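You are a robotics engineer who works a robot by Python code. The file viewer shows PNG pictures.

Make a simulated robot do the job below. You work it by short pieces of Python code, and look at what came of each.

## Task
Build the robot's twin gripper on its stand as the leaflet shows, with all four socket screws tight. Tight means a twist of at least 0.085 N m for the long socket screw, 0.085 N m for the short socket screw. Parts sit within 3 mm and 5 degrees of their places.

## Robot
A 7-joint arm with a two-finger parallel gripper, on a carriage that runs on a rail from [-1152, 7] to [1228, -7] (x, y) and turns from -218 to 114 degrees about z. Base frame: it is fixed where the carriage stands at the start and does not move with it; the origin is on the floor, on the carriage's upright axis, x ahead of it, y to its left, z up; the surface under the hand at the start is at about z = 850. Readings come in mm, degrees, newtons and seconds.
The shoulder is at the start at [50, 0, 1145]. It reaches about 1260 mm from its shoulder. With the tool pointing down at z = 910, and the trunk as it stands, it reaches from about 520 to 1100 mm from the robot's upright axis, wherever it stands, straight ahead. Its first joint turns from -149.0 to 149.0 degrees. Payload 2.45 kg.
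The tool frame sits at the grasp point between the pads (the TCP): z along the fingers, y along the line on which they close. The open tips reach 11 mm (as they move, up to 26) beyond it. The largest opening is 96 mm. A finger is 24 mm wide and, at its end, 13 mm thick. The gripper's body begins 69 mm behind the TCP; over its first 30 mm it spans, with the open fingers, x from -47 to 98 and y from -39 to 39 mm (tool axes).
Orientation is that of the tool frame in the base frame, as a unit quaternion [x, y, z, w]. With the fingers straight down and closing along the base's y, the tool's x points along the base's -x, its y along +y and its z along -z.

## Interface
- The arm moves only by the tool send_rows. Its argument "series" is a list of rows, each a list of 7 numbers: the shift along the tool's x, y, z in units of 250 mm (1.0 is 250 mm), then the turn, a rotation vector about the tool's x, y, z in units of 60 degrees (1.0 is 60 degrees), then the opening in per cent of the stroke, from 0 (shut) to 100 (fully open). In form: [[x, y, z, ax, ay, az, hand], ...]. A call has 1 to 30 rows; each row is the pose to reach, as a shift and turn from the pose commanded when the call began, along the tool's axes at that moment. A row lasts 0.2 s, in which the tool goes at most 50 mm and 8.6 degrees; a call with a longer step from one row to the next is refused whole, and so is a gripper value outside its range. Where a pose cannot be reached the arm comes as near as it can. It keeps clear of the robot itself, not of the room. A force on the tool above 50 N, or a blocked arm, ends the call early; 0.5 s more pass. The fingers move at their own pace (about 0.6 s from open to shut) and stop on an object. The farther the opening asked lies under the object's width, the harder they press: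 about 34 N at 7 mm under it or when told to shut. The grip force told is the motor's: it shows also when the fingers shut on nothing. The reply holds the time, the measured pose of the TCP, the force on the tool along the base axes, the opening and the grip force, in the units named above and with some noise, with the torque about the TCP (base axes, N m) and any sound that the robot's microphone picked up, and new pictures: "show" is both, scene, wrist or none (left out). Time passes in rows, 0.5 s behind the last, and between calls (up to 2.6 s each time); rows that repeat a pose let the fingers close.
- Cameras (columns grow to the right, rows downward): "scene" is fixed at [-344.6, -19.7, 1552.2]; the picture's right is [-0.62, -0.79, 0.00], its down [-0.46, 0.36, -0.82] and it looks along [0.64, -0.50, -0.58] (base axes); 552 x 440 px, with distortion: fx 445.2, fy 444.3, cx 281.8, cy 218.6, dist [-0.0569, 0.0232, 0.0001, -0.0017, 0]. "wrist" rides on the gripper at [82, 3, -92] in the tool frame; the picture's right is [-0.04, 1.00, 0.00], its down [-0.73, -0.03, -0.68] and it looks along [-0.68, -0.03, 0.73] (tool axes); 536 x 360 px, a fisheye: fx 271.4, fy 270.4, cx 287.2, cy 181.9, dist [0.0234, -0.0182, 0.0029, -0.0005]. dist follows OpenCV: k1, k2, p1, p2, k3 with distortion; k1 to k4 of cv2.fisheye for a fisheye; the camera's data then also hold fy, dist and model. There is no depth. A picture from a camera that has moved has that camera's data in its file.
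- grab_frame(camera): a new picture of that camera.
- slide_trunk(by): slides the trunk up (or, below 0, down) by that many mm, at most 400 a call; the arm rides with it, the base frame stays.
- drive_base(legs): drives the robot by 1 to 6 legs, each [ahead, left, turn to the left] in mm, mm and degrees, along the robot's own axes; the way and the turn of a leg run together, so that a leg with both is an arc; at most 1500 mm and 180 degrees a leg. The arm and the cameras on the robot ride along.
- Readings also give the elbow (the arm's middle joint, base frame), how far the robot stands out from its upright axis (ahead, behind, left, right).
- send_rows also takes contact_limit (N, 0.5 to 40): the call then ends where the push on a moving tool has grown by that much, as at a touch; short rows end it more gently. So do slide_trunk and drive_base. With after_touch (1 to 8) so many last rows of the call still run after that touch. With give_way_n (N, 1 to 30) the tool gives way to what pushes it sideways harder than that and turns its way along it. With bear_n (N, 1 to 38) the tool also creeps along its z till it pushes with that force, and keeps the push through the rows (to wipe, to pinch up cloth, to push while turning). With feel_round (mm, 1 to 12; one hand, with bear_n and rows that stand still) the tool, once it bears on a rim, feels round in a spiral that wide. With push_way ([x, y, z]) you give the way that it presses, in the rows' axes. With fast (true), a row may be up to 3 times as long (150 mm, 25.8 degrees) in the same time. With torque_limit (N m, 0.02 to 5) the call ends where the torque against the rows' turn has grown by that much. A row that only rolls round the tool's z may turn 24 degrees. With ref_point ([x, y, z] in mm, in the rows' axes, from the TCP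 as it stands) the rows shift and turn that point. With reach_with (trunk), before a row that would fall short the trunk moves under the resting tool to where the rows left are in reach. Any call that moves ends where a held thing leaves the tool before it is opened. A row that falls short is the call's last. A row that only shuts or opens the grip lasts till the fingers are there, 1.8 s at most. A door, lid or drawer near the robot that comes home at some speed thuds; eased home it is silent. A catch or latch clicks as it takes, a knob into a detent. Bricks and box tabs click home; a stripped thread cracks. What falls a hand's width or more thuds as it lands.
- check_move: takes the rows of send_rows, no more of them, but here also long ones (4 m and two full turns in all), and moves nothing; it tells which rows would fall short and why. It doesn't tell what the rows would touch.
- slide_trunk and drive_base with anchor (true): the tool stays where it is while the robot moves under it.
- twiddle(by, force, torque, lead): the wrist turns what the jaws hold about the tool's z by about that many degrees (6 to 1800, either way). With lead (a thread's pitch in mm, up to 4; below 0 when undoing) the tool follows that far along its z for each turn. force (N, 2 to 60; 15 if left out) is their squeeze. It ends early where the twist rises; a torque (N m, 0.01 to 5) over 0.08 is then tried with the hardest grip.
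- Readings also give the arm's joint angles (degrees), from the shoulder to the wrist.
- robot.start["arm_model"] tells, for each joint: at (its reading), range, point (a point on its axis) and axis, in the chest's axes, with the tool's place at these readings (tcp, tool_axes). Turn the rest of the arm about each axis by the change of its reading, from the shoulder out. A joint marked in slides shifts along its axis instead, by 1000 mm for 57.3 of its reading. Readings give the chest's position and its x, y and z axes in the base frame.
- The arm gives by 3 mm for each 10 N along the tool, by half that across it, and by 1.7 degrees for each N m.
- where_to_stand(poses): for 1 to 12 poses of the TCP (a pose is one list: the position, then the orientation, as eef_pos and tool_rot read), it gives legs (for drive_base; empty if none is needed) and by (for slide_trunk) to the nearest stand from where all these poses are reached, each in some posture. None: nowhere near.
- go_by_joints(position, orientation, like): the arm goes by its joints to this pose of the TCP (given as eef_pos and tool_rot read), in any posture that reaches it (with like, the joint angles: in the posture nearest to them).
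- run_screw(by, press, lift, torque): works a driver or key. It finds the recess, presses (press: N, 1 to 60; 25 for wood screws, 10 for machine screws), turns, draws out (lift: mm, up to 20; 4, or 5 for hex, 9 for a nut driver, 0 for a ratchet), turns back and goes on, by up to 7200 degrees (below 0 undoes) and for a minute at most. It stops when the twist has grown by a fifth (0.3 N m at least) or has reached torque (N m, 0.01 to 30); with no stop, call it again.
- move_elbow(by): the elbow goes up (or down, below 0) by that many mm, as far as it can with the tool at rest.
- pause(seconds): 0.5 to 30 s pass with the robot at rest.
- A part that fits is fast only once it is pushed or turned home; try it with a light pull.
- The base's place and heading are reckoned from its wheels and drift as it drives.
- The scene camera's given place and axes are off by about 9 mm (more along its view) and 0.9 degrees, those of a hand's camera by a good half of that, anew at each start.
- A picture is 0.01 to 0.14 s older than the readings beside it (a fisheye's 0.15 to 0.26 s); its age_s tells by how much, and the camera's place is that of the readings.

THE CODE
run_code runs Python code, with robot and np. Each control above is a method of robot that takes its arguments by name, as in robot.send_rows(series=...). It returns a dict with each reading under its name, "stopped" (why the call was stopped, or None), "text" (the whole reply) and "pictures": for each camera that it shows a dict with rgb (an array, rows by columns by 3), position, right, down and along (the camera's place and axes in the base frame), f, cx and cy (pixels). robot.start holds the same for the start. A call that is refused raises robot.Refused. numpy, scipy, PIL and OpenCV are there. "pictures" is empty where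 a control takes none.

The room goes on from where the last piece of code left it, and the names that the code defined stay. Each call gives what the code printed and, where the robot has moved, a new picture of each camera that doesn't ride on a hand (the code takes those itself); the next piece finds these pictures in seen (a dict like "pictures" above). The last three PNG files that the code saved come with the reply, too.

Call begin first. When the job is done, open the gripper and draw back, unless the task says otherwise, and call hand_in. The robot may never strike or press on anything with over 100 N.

Request:
begin()

```text
The code runs in /workdir/runs/start0.
time: 0.0
eef_pos: [769.7, -492.4, 1085.6]
tool_rot: [0.0, 1.0, 0.0, 0.0]
wrist_force: [-0.8, -0.4, -0.1]
wrist_torque: [0.0, -0.02, -0.03]
grip_width: 95.9
grasp_force: 0.1
joint angles: [34.4, 100.2, 10.5, 13.9, 0.0, -100.2, -34.4]
elbow: [688.3, -437.3, 1283.8]
trunk travel left (down, up): [-650.0, 60.0]
robot x, y, heading: [3.3, 0.9, -0.1]
stands out: [1438.0, 1363.0, 241.0, 562.0]
chest position: [0.3, -0.4, 1144.0]
chest axes: [[1.0, 0.0, 0.0], [0.0, 1.0, 0.0], [0.0, 0.0, 1.0]]
at 0 s; pictures: scene
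```

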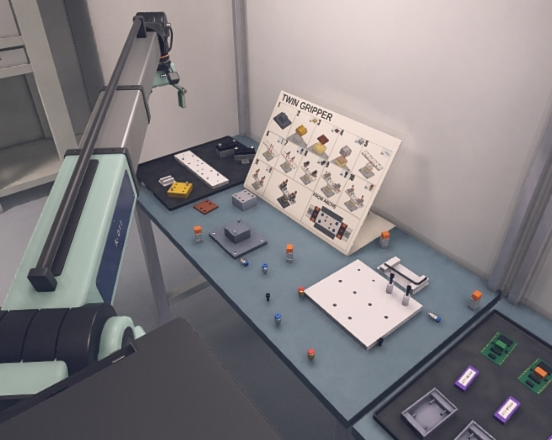

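```python
import numpy as np, json
from PIL import Image
print({k:v for k,v in robot.start.items() if k not in('pictures',)})
for k,v in robot.start['pictures'].items(): print(k,{a:b for a,b in v.items() if a!='rgb'})
r=robot.grab_frame(camera='wrist')
print(r.keys())
p=r['pictures']['wrist']
print({a:b for a,b in p.items() if a!='rgb'})
Image.fromarray(p['rgb']).resize((1072,720),Image.LANCZOS).save('w.png')
s=robot.start['pictures']['scene']
Image.fromarray(s['rgb']).resize((1656,1320),Image.LANCZOS).save('s.png')
print([m for m in dir(robot) if not m.startswith('_')])
```

```text
{'stopped': None, 'text': 'time: 0.0\neef_pos: [769.7, -492.4, 1085.6]\ntool_rot: [0.0, 1.0, 0.0, 0.0]\nwrist_force: [-0.8, -0.4, -0.1]\nwrist_torque: [0.0, -0.02, -0.03]\ngrip_width: 95.9\ngrasp_force: 0.1\njoint angles: [34.4, 100.2, 10.5, 13.9, 0.0, -100.2, -34.4]\nelbow: [688.3, -437.3, 1283.8]\ntrunk travel left (down, up): [-650.0, 60.0]\nrobot x, y, heading: [3.3, 0.9, -0.1]\nstands out: [1438.0, 1363.0, 241.0, 562.0]\nchest position: [0.3, -0.4, 1144.0]\nchest axes: [[1.0, 0.0, 0.0], [0.0, 1.0, 0.0], [0.0, 0.0, 1.0]]', 'time': 0.0, 'eef_pos': [769.7, -492.4, 1085.6], 'tool_rot': [0.0, 1.0, 0.0, 0.0], 'wrist_force': [-0.8, -0.4, -0.1], 'wrist_torque': [0.0, -0.02, -0.03], 'grip_width': 95.9, 'grasp_force': 0.1, 'joint angles': [34.4, 100.2, 10.5, 13.9, 0.0, -100.2, -34.4], 'elbow': [688.3, -437.3, 1283.8], 'trunk travel left (down, up)': [-650.0, 60.0], 'robot x, y, heading': [3.3, 0.9, -0.1], 'stands out': [1438.0, 1363.0, 241.0, 562.0], 'chest position': [0.3, -0.4, 1144.0], 'chest axes': [[1.0, 0.0, 0.0], [0.0, 1.0, 0.0], [0.0, 0.0, 1.0]], 'arm_model': {'at': [34.41, 100.19, 10.5, 13.88, 0.0, -100.19, -34.41], 'range': [[-147.0, 147.0], [38.0, 138.0], [0.0, 17.0], [0.0, 17.0], [-164.0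, 164.0], [-115.0, 115.0], [-172.0, 172.0]], 'point': [[50.0, 0.0, -130.0], [50.0, 0.0, 0.0], [475.0, -291.0, 92.6], [687.9, -436.9, 139.0], [687.9, -436.9, 139.0], [769.1, -492.5, 156.7], [769.1, -492.5, 91.7]], 'axis': [[0.0, 0.0, -1.0], [-0.5651, -0.8251, 0.0], [0.812, -0.5561, 0.1769], [0.812, -0.5561, 0.1769], [0.812, -0.5561, 0.1769], [-0.5651, -0.825, 0.0], [0.0, -0.0001, -1.0]], 'slides': [False, False, True, True, False, False, False], 'tcp': [769.1, -492.5, -59.9], 'tool_axes': [[-1.0, 0.0, 0.0], [0.0, 1.0, -0.0001], [0.0, -0.0001, -1.0]]}}
scene {'position': array([-344.6,  -19.7, 1552.2]), 'right': array([-0.617, -0.787,  0.   ]), 'down': array([-0.4552,  0.3569, -0.8157]), 'along': array([ 0.642 , -0.5033, -0.5784]), 'f': 445.2, 'cx': 281.8, 'cy': 218.6, 'fy': 444.3, 'dist': array([-0.0569,  0.0232,  0.0001, -0.0017,  0.    ]), 'model': 'radial', 'age_s': 0.069}
wrist {'position': array([ 688.2, -490.3, 1176.8]), 'right': array([0.0407, 0.9992, 0.0013]), 'down': array([ 0.7333, -0.0308,  0.6793]), 'along': array([ 0.6787, -0.0265, -0.7339]), 'f': 271.4, 'cx': 287.2, 'cy': 181.9, 'fy': 270.4, 'dist': array([ 0.0234, -0.0182,  0.0029, -0.0005]), 'model': 'fisheye', 'age_s': 0.174}
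dict_keys(['stopped', 'text', 'taken', 'pictures'])
{'position': array([ 688.2, -490.3, 1176.8]), 'right': array([0.0407, 0.9992, 0.0013]), 'down': array([ 0.7333, -0.0308,  0.6793]), 'along': array([ 0.6787, -0.0265, -0.7339]), 'f': 271.4, 'cx': 287.2, 'cy': 181.9, 'fy': 270.4, 'dist': array([ 0.0234, -0.0182,  0.0029, -0.0005]), 'model': 'fisheye', 'age_s': 0.174}
['Refused', 'start']
at 0 s; pictures: w.png, s.png
```

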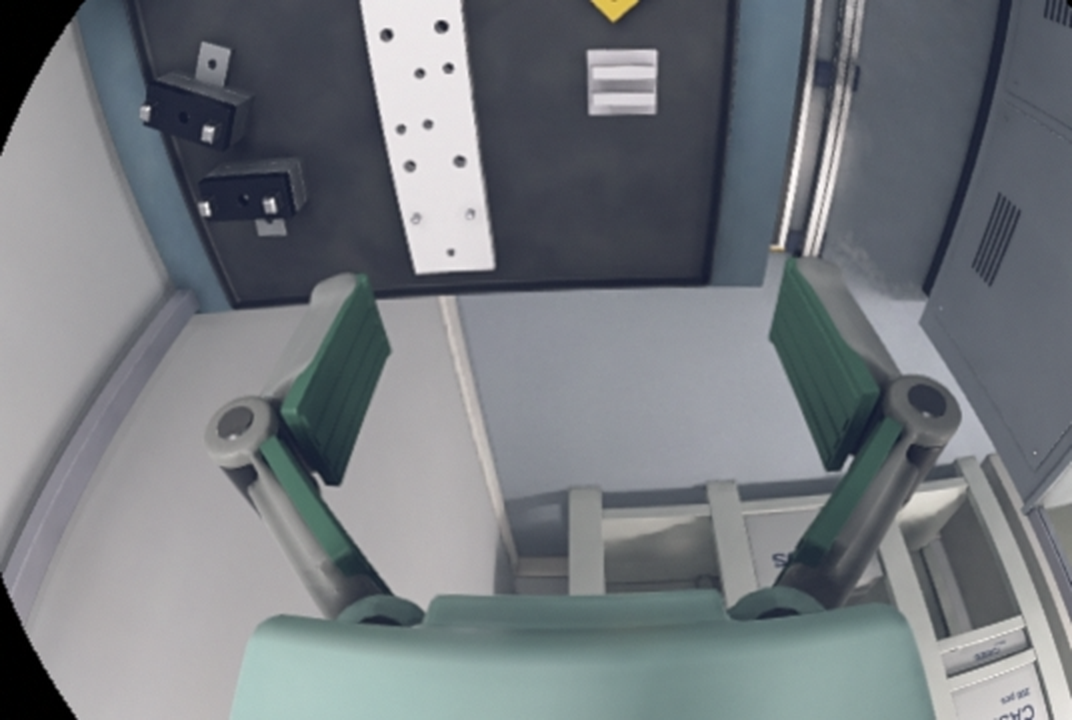

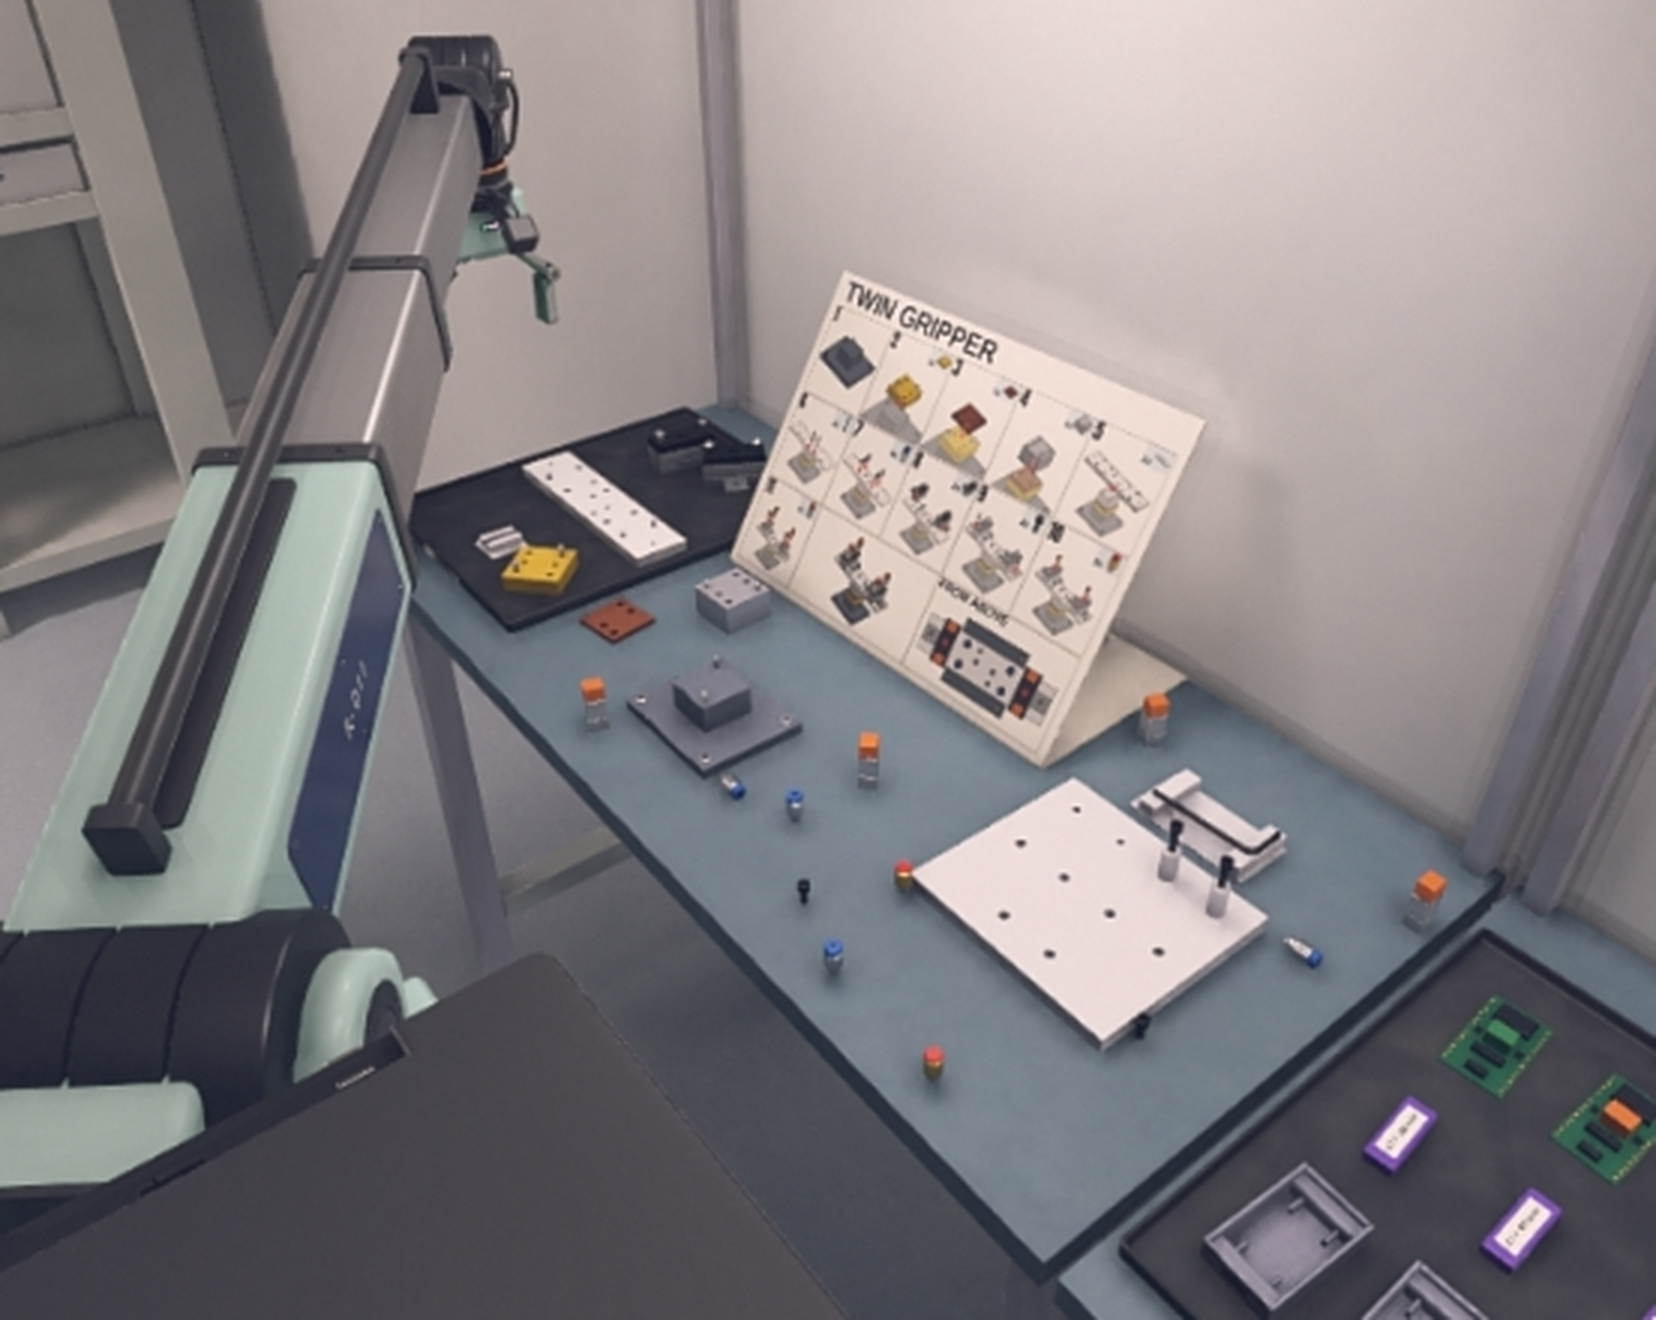

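```python
import cv2
from scipy.spatial.transform import Rotation as Rot
np.set_printoptions(precision=2,suppress=True,linewidth=150)
def KD(p):
    return np.array([[p['f'],0,p['cx']],[0,p.get('fy',p['f']),p['cy']],[0,0,1.]]),np.array(p['dist'],float)
def camR(p): return np.stack([p['right'],p['down'],p['along']],1)
def rays(p,uv):
    K,D=KD(p); uv=np.array(uv,float).reshape(-1,1,2)
    if p['model']=='fisheye': n=cv2.fisheye.undistortPoints(uv,K,D)
    else: n=cv2.undistortPoints(uv,K,D)
    n=n.reshape(-1,2); d=np.c_[n,np.ones(len(n))]@camR(p).T
    return d/np.linalg.norm(d,axis=1,keepdims=True)
def bp(p,uv,z):
    d=rays(p,uv); t=(z-p['position'][2])/d[:,2]
    return p['position']+d*t[:,None]
def proj(p,P):
    K,D=KD(p); P=np.array(P,float).reshape(-1,3); c=(P-p['position'])@camR(p)
    if p['model']=='fisheye':
        r=np.hypot(c[:,0],c[:,1]); th=np.arctan2(r,c[:,2])
        thd=th*(1+D[0]*th**2+D[1]*th**4+D[2]*th**6+D[3]*th**8)
        s=thd/np.maximum(r,1e-9)
        return np.c_[K[0,0]*c[:,0]*s+K[0,2],K[1,1]*c[:,1]*s+K[1,2]]
    uv,_=cv2.projectPoints(c,np.zeros(3),np.zeros(3),K,D); return uv.reshape(-1,2)
S=robot.start['pictures']['scene']
pts={'stand':(713,720),'yellow':(540,575),'red':(618,620),'grey':(733,610),'plate':(604,510),'cradle':(500,548),'bl1':(680,452),'bl2':(735,470),
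'or1':(595,725),'or2':(868,783),'or3':(1153,740),'or4':(1420,922),'blueL1':(733,787),'blue1':(795,818),'blue2':(833,970),'blueL2':(1303,952),'scr1':(803,900),'scr2':(1142,1035),'red1':(904,888),'red2':(933,1076),
'white':(1090,915),'long1':(1168,878),'long2':(1217,912),'key':(1210,830),'leafBL':(732,555),'leafBR':(1043,767),'tblcorner':(1043,1262),'tblc2':(1500,875),'tblc3':(720,405),'tblc4':(413,590)}
for k,v in pts.items(): print(k,bp(S,np.array(v)/3-1/3,850)[0])
```

```text
stand [ 431.51 -483.69  850.  ]
yellow [ 734.63 -477.48  850.  ]
red [ 615.73 -497.82  850.  ]
grey [ 562.76 -593.22  850.  ]
plate [ 811.94 -594.3   850.  ]
cradle [ 808.01 -469.7   850.  ]
bl1 [ 878.93 -733.1   850.  ]
bl2 [ 801.73 -757.85  850.  ]
or1 [ 487.52 -400.93  850.  ]
or2 [ 286.07 -536.16  850.  ]
or3 [ 181.03 -758.57  850.  ]
or4 [ -78.59 -751.52  850.  ]
blueL1 [ 348.83 -448.17  850.  ]
blue1 [ 288.67 -465.43  850.  ]
blue2 [ 148.23 -394.51  850.  ]
blueL2 [ -42.92 -661.54  850.  ]
scr1 [ 214.12 -417.85  850.  ]
scr2 [ -20.98 -518.86  850.  ]
red1 [ 178.23 -483.17  850.  ]
red2 [  39.6  -390.65  850.  ]
white [  74.84 -570.45  850.  ]
long1 [  64.77 -643.18  850.  ]
long2 [  19.68 -644.48  850.  ]
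key [  79.19 -708.87  850.  ]
leafBL [ 648.2  -649.89  850.  ]
leafBR [ 213.31 -660.9   850.  ]
tblcorner [ -93.81 -356.17  850.  ]
tblc2 [ -89.58 -841.42  850.  ]
tblc3 [ 958.34 -841.7   850.  ]
tblc4 [ 787.15 -365.77  850.  ]
at 0 s; pictures: none, as the robot has not moved
```

```python
import time,datetime
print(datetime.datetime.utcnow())
for nm,uv,x in (('TL',(845,270),648),('TR',(1207,422),213)):
    d=rays(S,np.array(uv)/3-1/3)[0]; t=(x-S['position'][0])/d[0]; print(nm,S['position']+d*t)
print(bp(S,np.array([1186,680])/3,850))
for i in range(4):
    r=robot.pause(seconds=0.5); print(r['time'],r['eef_pos'],r['tool_rot'],r['wrist_force'],r['joint angles'],r['chest position'],r['robot x, y, heading'])
print(r['text'])
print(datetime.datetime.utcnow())
```

```text
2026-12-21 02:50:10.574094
TL [ 648.   -796.39 1116.18]
TR [ 213.   -804.14 1116.37]
[[ 218.29 -846.44  850.  ]]
0.5 [769.7, -492.5, 1085.5] [0.0, 1.0, 0.0, 0.0] [0.9, -0.5, 0.3] [34.4, 100.2, 10.5, 13.9, 0.0, -100.2, -34.4] [0.3, -0.4, 1144.0] [3.3, 0.9, -0.1]
1.0 [769.7, -492.4, 1085.6] [0.0, 1.0, 0.0, 0.0] [0.3, -0.5, -0.2] [34.4, 100.2, 10.5, 13.9, 0.0, -100.2, -34.4] [0.3, -0.4, 1144.0] [3.3, 0.9, -0.1]
1.5 [769.7, -492.4, 1085.6] [0.0, 1.0, 0.0, 0.0] [-0.8, -0.3, 0.3] [34.4, 100.2, 10.5, 13.9, 0.0, -100.2, -34.4] [0.3, -0.4, 1144.0] [3.3, 0.9, -0.1]
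2.0 [769.7, -492.5, 1085.6] [0.0, 1.0, 0.0, 0.0] [0.0, 0.4, 0.6] [34.4, 100.2, 10.5, 13.9, 0.0, -100.2, -34.4] [0.3, -0.4, 1144.0] [3.3, 0.9, -0.1]
time: 2.0
eef_pos: [769.7, -492.5, 1085.6]
tool_rot: [0.0, 1.0, 0.0, 0.0]
wrist_force: [0.0, 0.4, 0.6]
mean force: [-0.19, 0.22, -0.18]
wrist_torque: [-0.01, -0.02, 0.0]
grip_width: 95.9
grasp_force: 0.2
joint angles: [34.4, 100.2, 10.5, 13.9, 0.0, -100.2, -34.4]
elbow: [688.3, -437.3, 1283.8]
trunk travel left (down, up): [-650.0, 60.0]
robot x, y, heading: [3.3, 0.9, -0.1]
stands out: [1438.0, 1363.0, 241.0, 562.0]
chest position: [0.3, -0.4, 1144.0]
chest axes: [[1.0, 0.0, 0.0], [0.0, 1.0, 0.0], [0.0, 0.0, 1.0]]
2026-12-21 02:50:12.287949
at 2 s; pictures: scene
```

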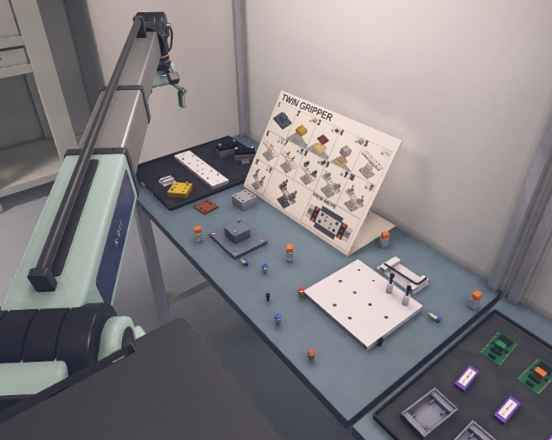

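```python
LAST={'r':r}; GRIP={'v':100.}
def upd(r):
    if 'eef_pos' in r: LAST['r']=r
    return r
def pose():
    r=LAST['r']; return np.array(r['eef_pos'],float),Rot.from_quat(r['tool_rot'])
def brief(r):
    R=Rot.from_quat(r['tool_rot']).as_matrix()
    ex=[l for l in r['text'].split('\n') if not l.startswith(('time','eef_pos','tool_rot','wrist_','grip_w','grasp_f','joint ang','elbow','trunk travel','robot x','stands out','chest','mean force'))]
    print('t=%.1f'%r['time'],'pos',r['eef_pos'],'yaw %.1f'%np.degrees(np.arctan2(R[1,0],R[0,0])),'z',np.round(R[:,2],3).tolist(),'F',r.get('mean force',r['wrist_force']),'T',r['wrist_torque'],'w',r['grip_width'],'g',r['grasp_force'],'STOP:'+str(r['stopped']) if r['stopped'] else '',ex if ex else '')
def down(psi,tilt=0,roll=0):
    # tilt>0: fingers lean toward the tool's -x (camera gets lower)
    c,s=np.cos(np.radians(psi)),np.sin(np.radians(psi))
    R=Rot.from_matrix(np.array([[c,s,0],[s,-c,0],[0,0,-1.]]))
    return R*Rot.from_rotvec([0,-np.radians(tilt),0])*Rot.from_rotvec([np.radians(roll),0,0])
def mkrows(P,R,step=35,astep=7,grip=None,n=None,frm=None):
    p0,R0=frm if frm is not None else pose()
    d=R0.inv().apply(np.array(P,float)-p0); rv=(R0.inv()*R).as_rotvec()
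    if n is None: n=int(max(1,np.ceil(np.linalg.norm(d)/step),np.ceil(np.degrees(np.linalg.norm(rv))/astep)))
    g=GRIP['v'] if grip is None else grip
    return [list(d*(i/n)/250)+list(np.degrees(rv)*(i/n)/60)+[g] for i in range(1,n+1)]
def send(rows,**k):
    r=upd(robot.send_rows(series=[[float(x) for x in row] for row in rows],**k)); GRIP['v']=rows[-1][6]; return r
def move(P=None,R=None,step=35,astep=7,grip=None,fine=True,quiet=False,**k):
    p0,R0=pose()
    P=p0 if P is None else np.array(P,float); R=R0 if R is None else R
    for it in range(12):
        rows=mkrows(P,R,step,astep,grip)
        part=len(rows)>30
        r=send(rows[:30],**k)
        if r['stopped']: brief(r); return r
        if not part: break
    if fine:
        for it in range(2):
            p1,R1=pose(); e=np.linalg.norm(P-p1); ea=np.degrees((R1.inv()*R).magnitude())
            if e>15 or ea>5: print('FAR from target',e,ea); break
            if e<0.25 and ea<0.15: break
            r=send(mkrows(P,R,grip=grip)*2,**k)
            if r['stopped']: break
    if not quiet: brief(r)
    return r
def check(P,R):
    r=robot.check_move(series=[[float(x) for x in row] for row in mkrows(P,R,step=80,astep=20)]); print(r['text']); return r
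PICS={}
def snap(name=None,wait=0.5):
    if wait: upd(robot.pause(seconds=wait))
    p=robot.grab_frame(camera='wrist')['pictures']['wrist']; p=dict(p); p['tcp'],p['R']=pose(); p['w']=LAST['r']['grip_width']
    if name: PICS[name]=p
    return p
def show(p,fn='w.png',k=2,rot=False,box=None):
    im=Image.fromarray(p['rgb'])
    if box: im=im.crop(box)
    im=im.resize((int(im.width*k),int(im.height*k)),Image.BICUBIC)
    if rot: im=im.rotate(180)
    im.save(fn)
print(down(90,37).as_matrix())
check([430,-586,1120],down(90,37))
```

```text
[[ 0.   1.   0. ]
 [ 0.8  0.  -0.6]
 [-0.6  0.  -0.8]]
every row is in reach
at 2 s; pictures: scene
```

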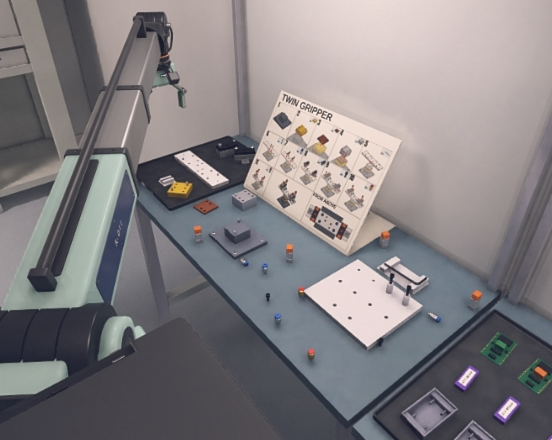

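```python
move([430,-586,1110],down(90,37))
p=snap('leaf0'); show(p,k=3,rot=True); print(LAST['r']['text'])
```

```text
t=6.4 pos [430.0, -585.7, 1109.5] yaw 90.3 z [-0.006, -0.602, -0.798] F [0.2, 0.4, 0.6] T [0.03, -0.01, 0.01] w 95.9 g 0.0  ["joints allow a turn about the tool's z of: [130.0, -210.0]"]
time: 6.9
eef_pos: [430.0, -585.7, 1109.5]
tool_rot: [0.67, 0.671, -0.227, 0.222]
wrist_force: [0.8, -0.1, 0.0]
mean force: [-0.22, 0.36, 0.01]
wrist_torque: [0.02, 0.03, 0.02]
grip_width: 95.9
grasp_force: 0.1
joint angles: [50.1, 103.1, 2.8, 5.8, -24.0, -74.6, 40.4]
elbow: [373.5, -380.0, 1261.5]
trunk travel left (down, up): [-650.0, 60.0]
robot x, y, heading: [3.3, 0.9, -0.1]
stands out: [1438.0, 1363.0, 241.0, 603.0]
chest position: [0.3, -0.4, 1144.0]
chest axes: [[1.0, 0.0, 0.0], [0.0, 1.0, 0.0], [0.0, 0.0, 1.0]]
at 7 s; pictures: scene, w.png
```

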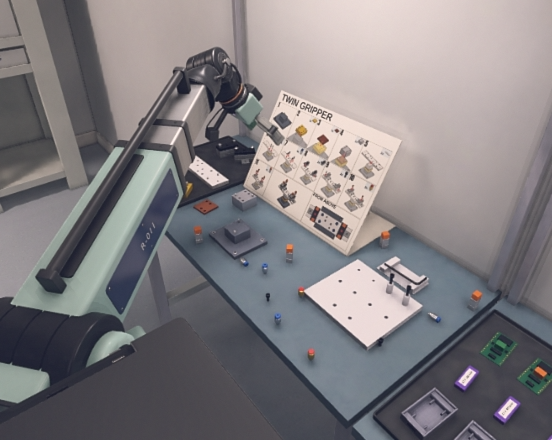

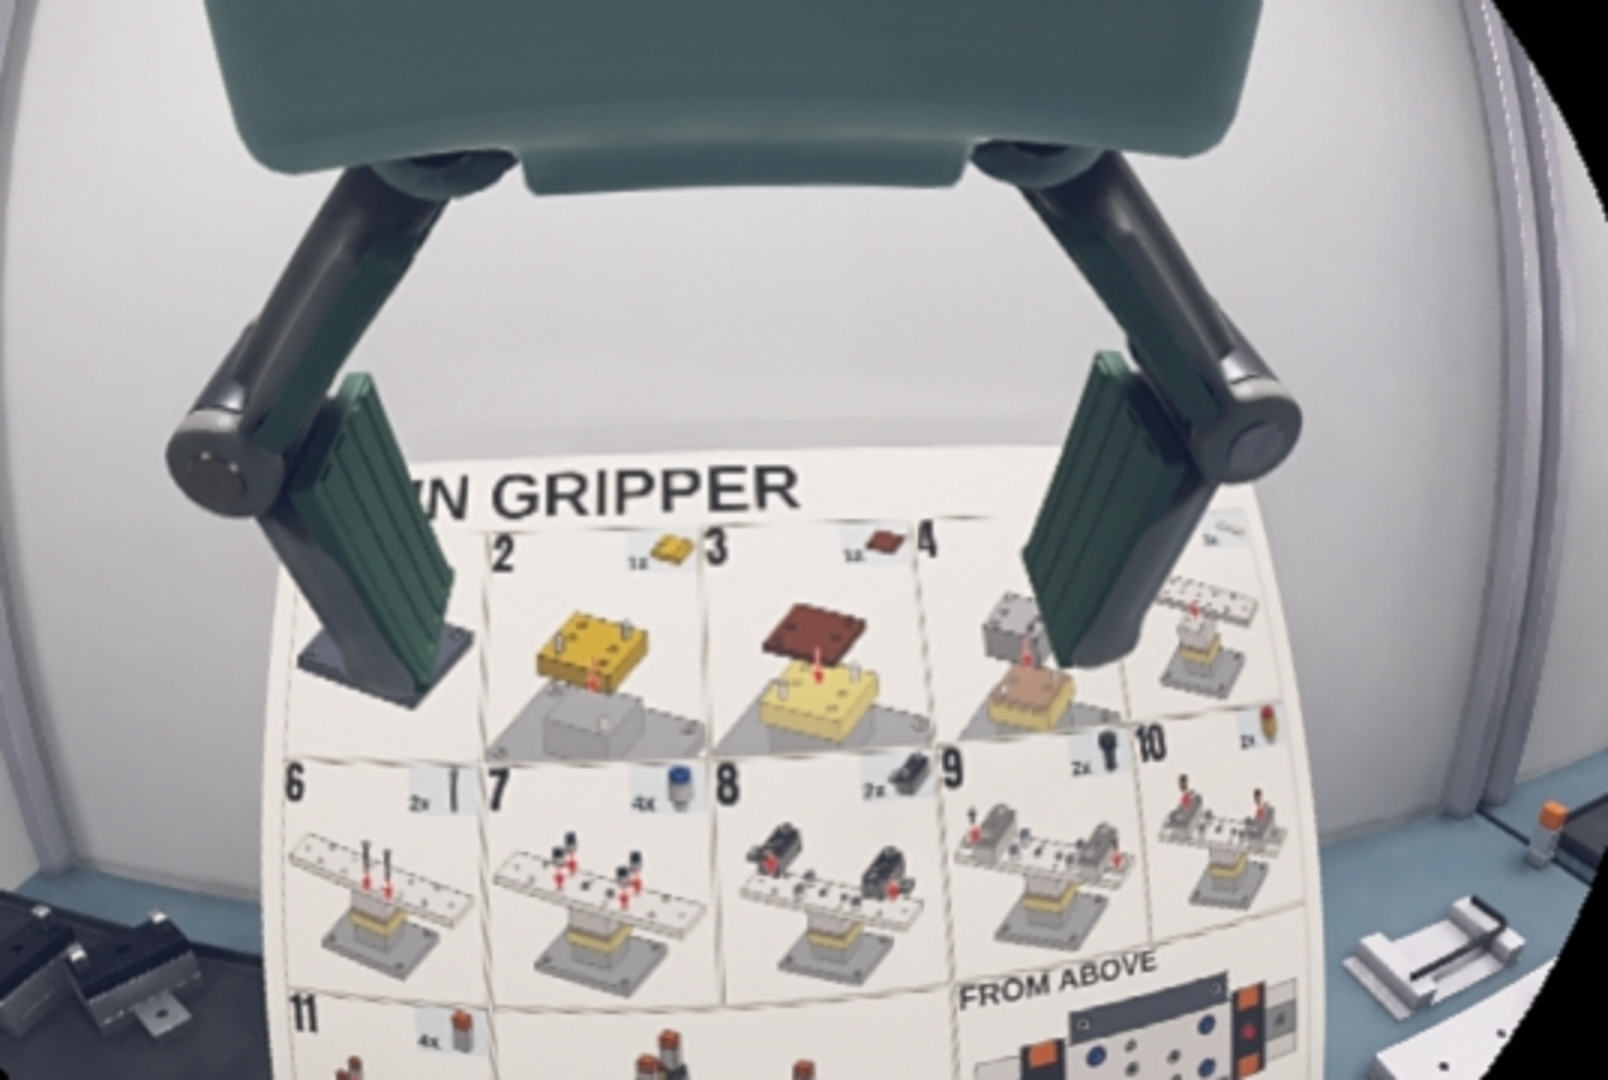

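```python
nL=np.array([0,0.878,0.479]); vL=np.array([0,-0.479,0.878])
def Lp(x,s): return np.array([x,-655,850.])+s*vL
def rect(p,O,ex,ey,w,h,k):
    # O centre, ex right, ey up, size in mm, k px/mm
    xs=(np.arange(int(w*k))+.5)/k-w/2; ys=h/2-(np.arange(int(h*k))+.5)/k
    X,Y=np.meshgrid(xs,ys); P=np.array(O,float)+X[...,None]*np.array(ex,float)+Y[...,None]*np.array(ey,float)
    uv=proj(p,P.reshape(-1,3)).reshape(X.shape+(2,)).astype(np.float32)
    return cv2.remap(p['rgb'],uv[...,0],uv[...,1],cv2.INTER_CUBIC)
def avgsnap(name=None,n=3,wait=0.5):
    p=snap(None,wait); acc=p['rgb'].astype(np.float32)
    for i in range(n-1): acc+=robot.grab_frame(camera='wrist')['pictures']['wrist']['rgb']
    p['rgb']=np.clip(acc/n+.5,0,255).astype(np.uint8)
    if name: PICS[name]=p
    return p
def leafview(x,s,fn,d=165,w=190,h=120):
    cam=Lp(x,s)+d*nL
    move(cam-np.array([0,121,24]),down(90,37),fine=False)
    p=avgsnap('leaf_%d_%d'%(x,s))
    Image.fromarray(rect(p,Lp(x,s),[-1,0,0],vL,w,h,8)).save(fn)
leafview(555,225,'a.png'); leafview(430,225,'b.png'); leafview(305,225,'c.png')
```

```text
t=8.7 pos [552.8, -738.4, 1107.6] yaw 89.8 z [0.007, -0.607, -0.795] F [0.0, -0.6, -0.6] T [-0.03, 0.0, 0.0] w 95.9 g 0.1  ["joints allow a turn about the tool's z of: [130.0, -210.0]"]
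t=10.5 pos [431.5, -739.7, 1101.0] yaw 90.2 z [0.004, -0.603, -0.798] F [0.7, 0.1, -0.4] T [0.04, 0.01, 0.03] w 95.9 g 0.0  ["joints allow a turn about the tool's z of: [130.0, -200.0]"]
t=12.6 pos [305.7, -738.5, 1103.5] yaw 90.0 z [-0.001, -0.6, -0.8] F [0.3, 0.4, -0.9] T [-0.01, 0.02, 0.01] w 95.9 g 0.1  ["joints allow a turn about the tool's z of: [140.0, -190.0]"]
at 13 s; pictures: scene, a.png, b.png, c.png
```

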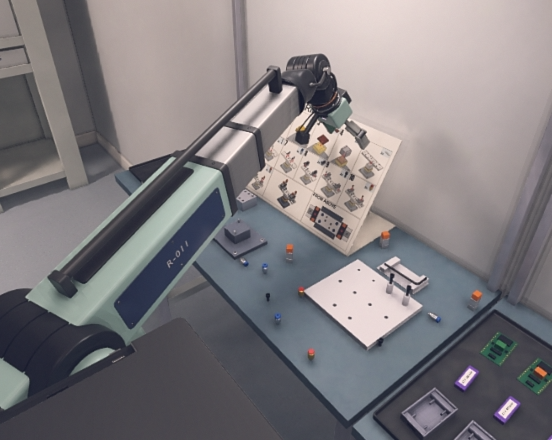

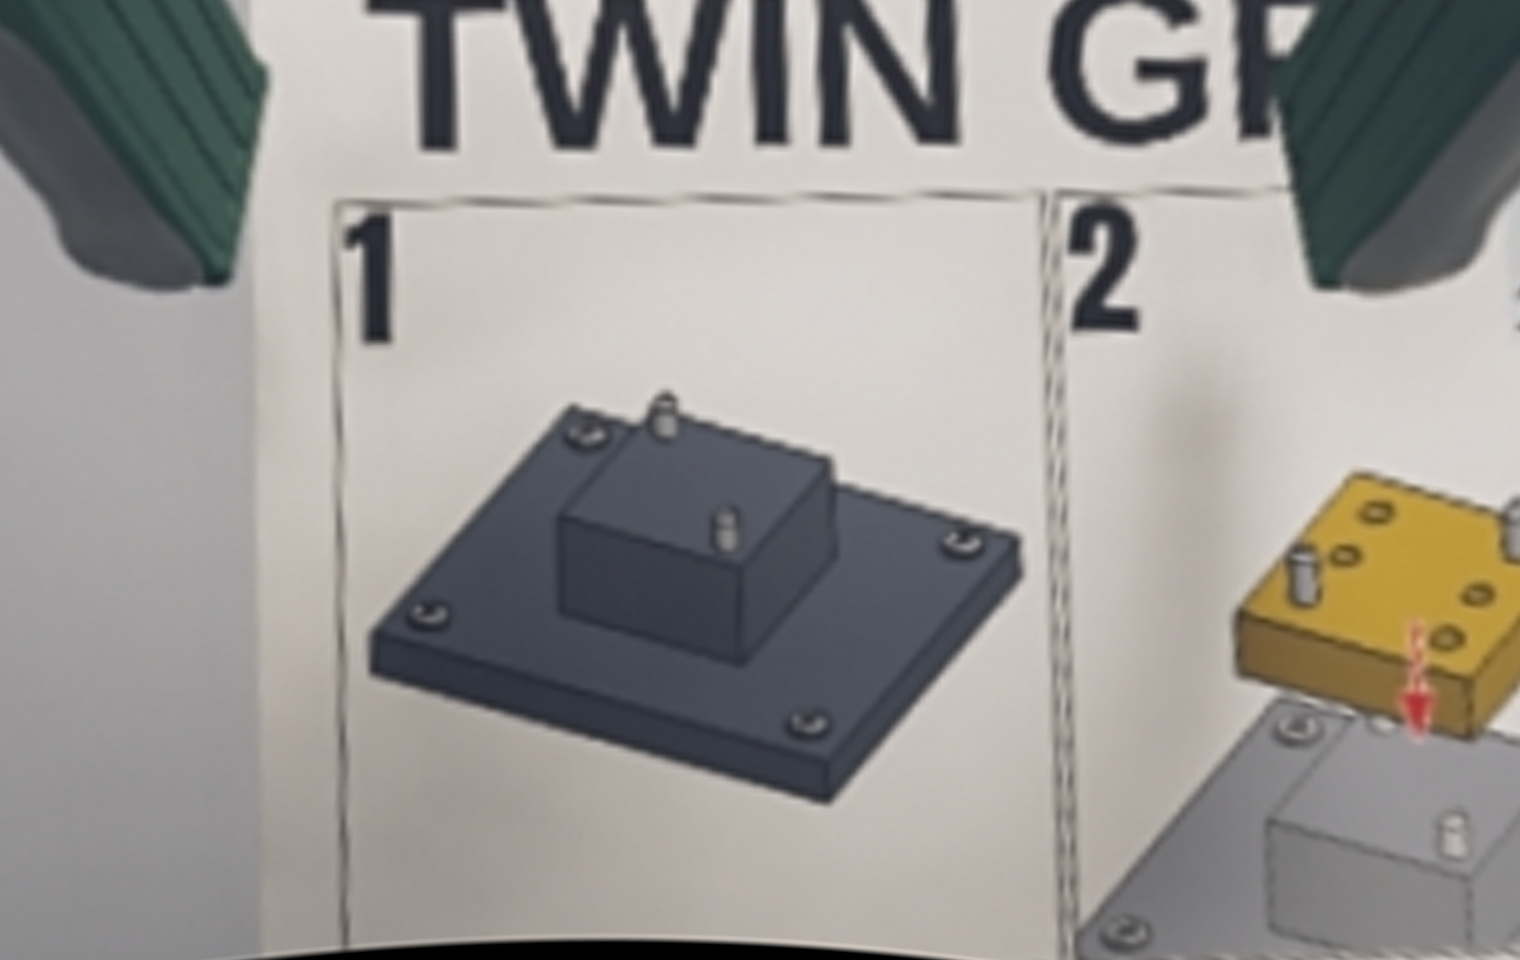

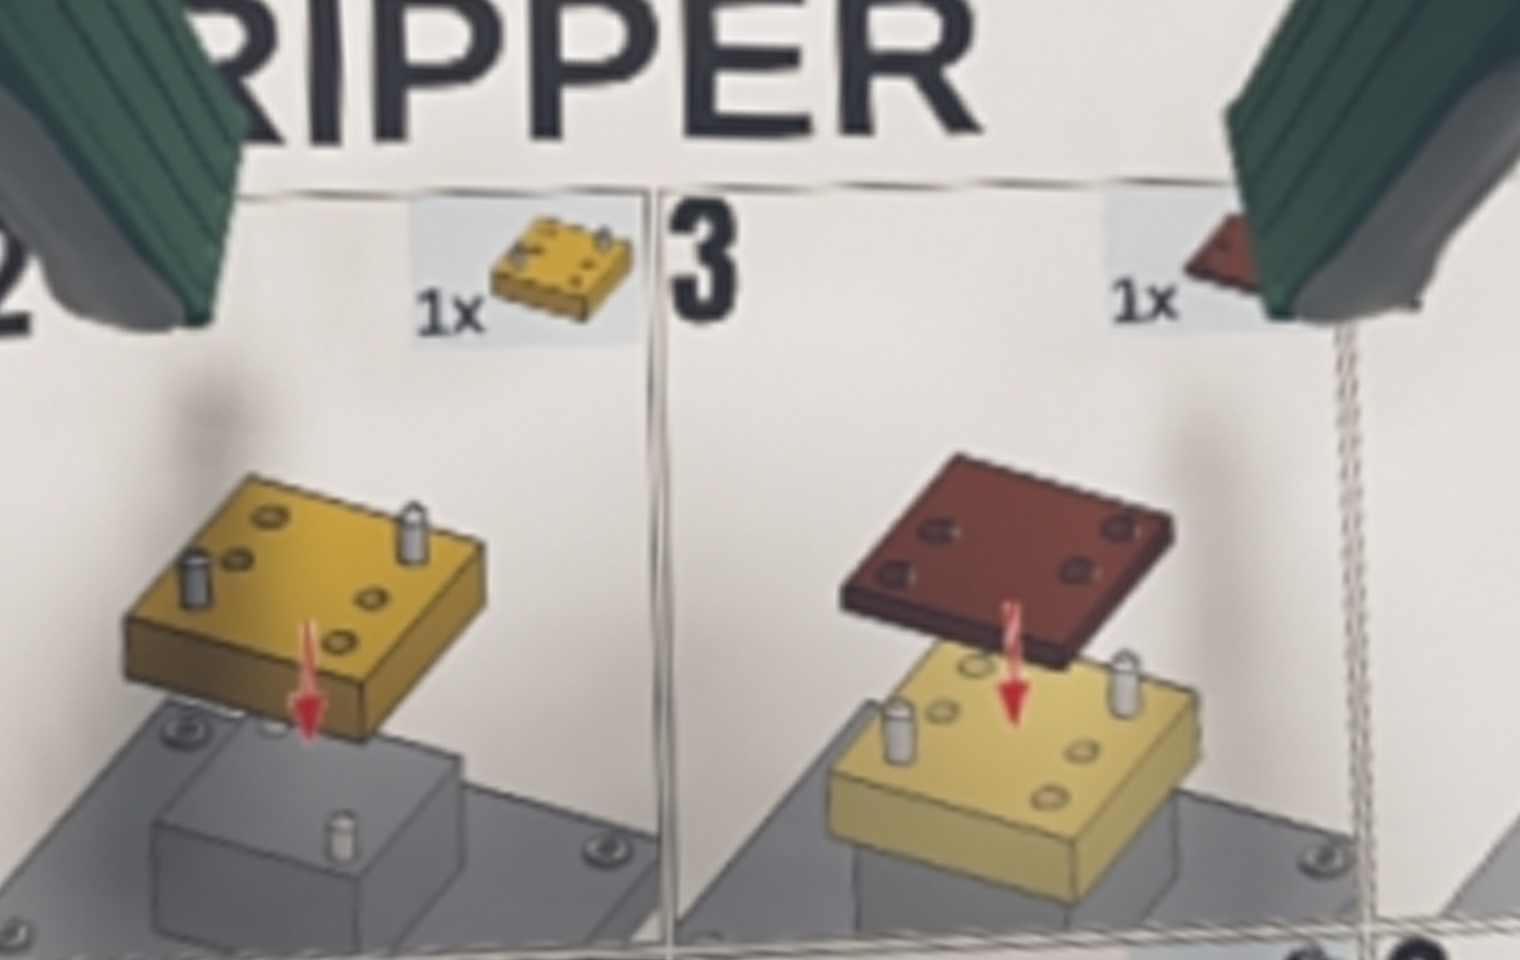

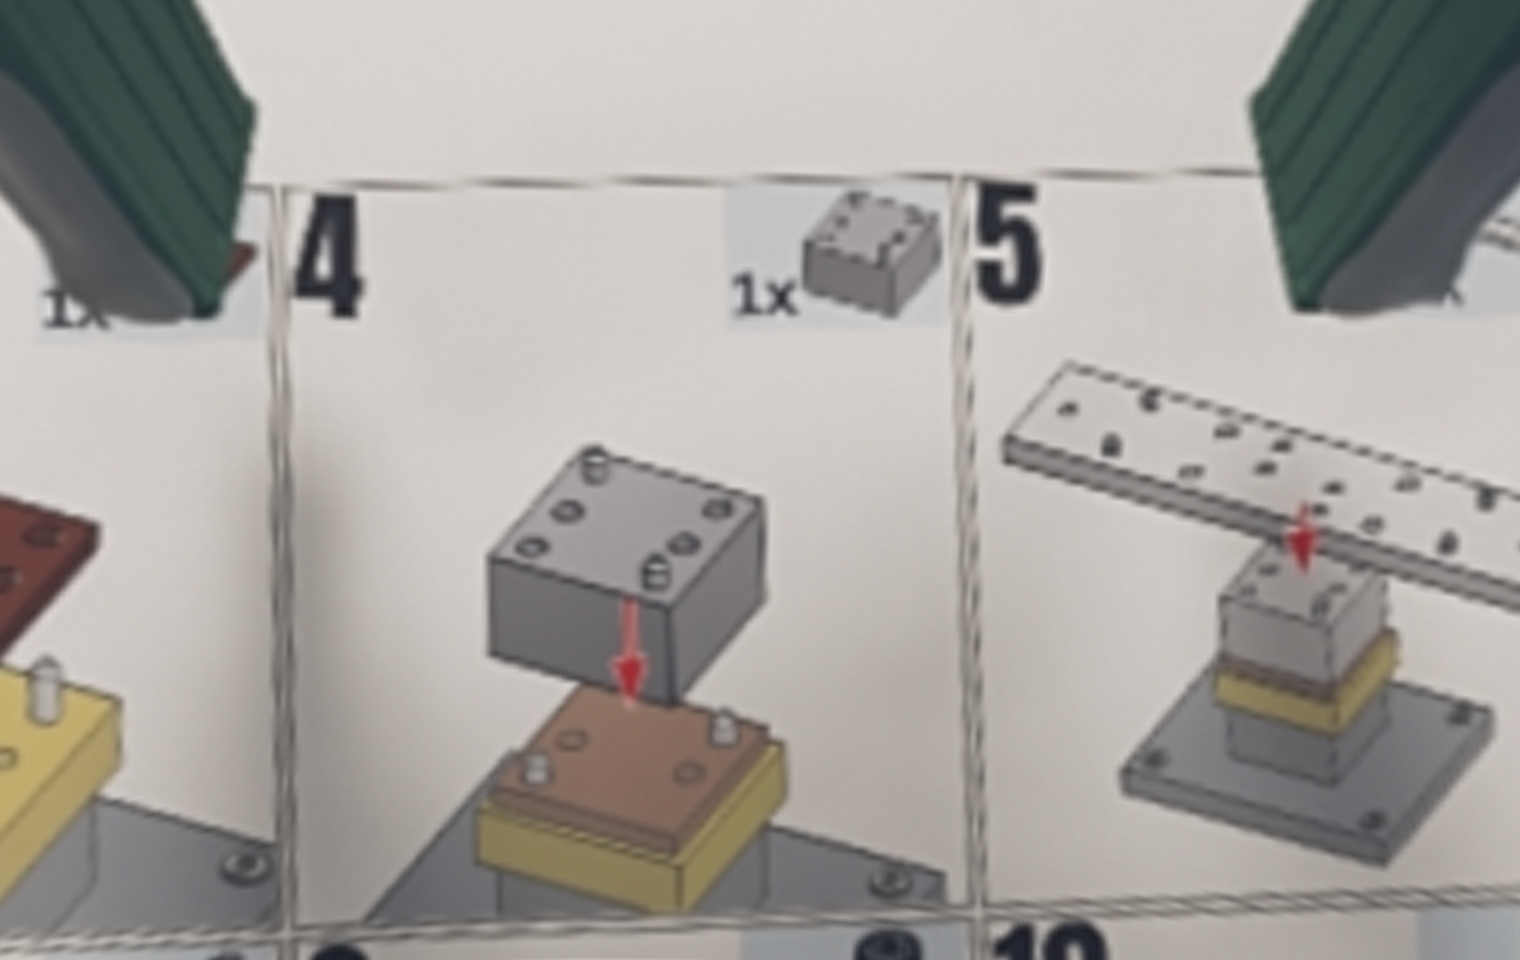

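```python
for k in PICS: print(k,PICS[k]['tcp'])
def leafview(x,s,fn,d=172,w=190,h=120):
    cam=Lp(x,s)+d*nL
    move(cam-np.array([0,121,24]),down(90,37),fine=False,step=25)
    p=avgsnap('leaf_%d_%d'%(x,s)); print(cam-np.array([0,121,24]),p['tcp'])
    Image.fromarray(rect(p,Lp(x,s)+16*nL,[-1,0,0],vL,w,h,8)).save(fn)
leafview(285,140,'a.png'); leafview(410,140,'b.png'); leafview(530,140,'c.png')
```

```text
leaf0 [ 430.  -585.7 1109.5]
leaf_555_225 [ 552.6 -738.1 1107.1]
leaf_430_225 [ 431.7 -739.9 1101. ]
leaf_305_225 [ 305.7 -738.6 1103.4]
t=14.3 pos [284.3, -692.0, 1030.8] yaw 90.0 z [-0.001, -0.6, -0.8] F [1.4, -0.7, 0.2] T [-0.03, 0.01, -0.01] w 95.9 g 0.0  ["joints allow a turn about the tool's z of: [140.0, -190.0]"]
[ 285.   -692.04 1031.31] [ 284.4 -692.1 1030.6]
t=16.5 pos [411.0, -692.5, 1033.2] yaw 89.7 z [-0.001, -0.603, -0.798] F [-0.4, 0.6, -0.5] T [-0.02, 0.03, -0.03] w 95.9 g 0.1  ["joints allow a turn about the tool's z of: [130.0, -210.0]"]
[ 410.   -692.04 1031.31] [ 410.9 -692.4 1033.2]
t=18.6 pos [530.5, -691.8, 1029.1] yaw 89.9 z [-0.006, -0.599, -0.801] F [-0.1, 0.4, -0.4] T [-0.01, 0.01, 0.0] w 95.9 g 0.0  ["joints allow a turn about the tool's z of: [120.0, -210.0]"]
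[ 530.   -692.04 1031.31] [ 530.6 -691.8 1029.1]
at 19 s; pictures: scene, a.png, b.png, c.png
```

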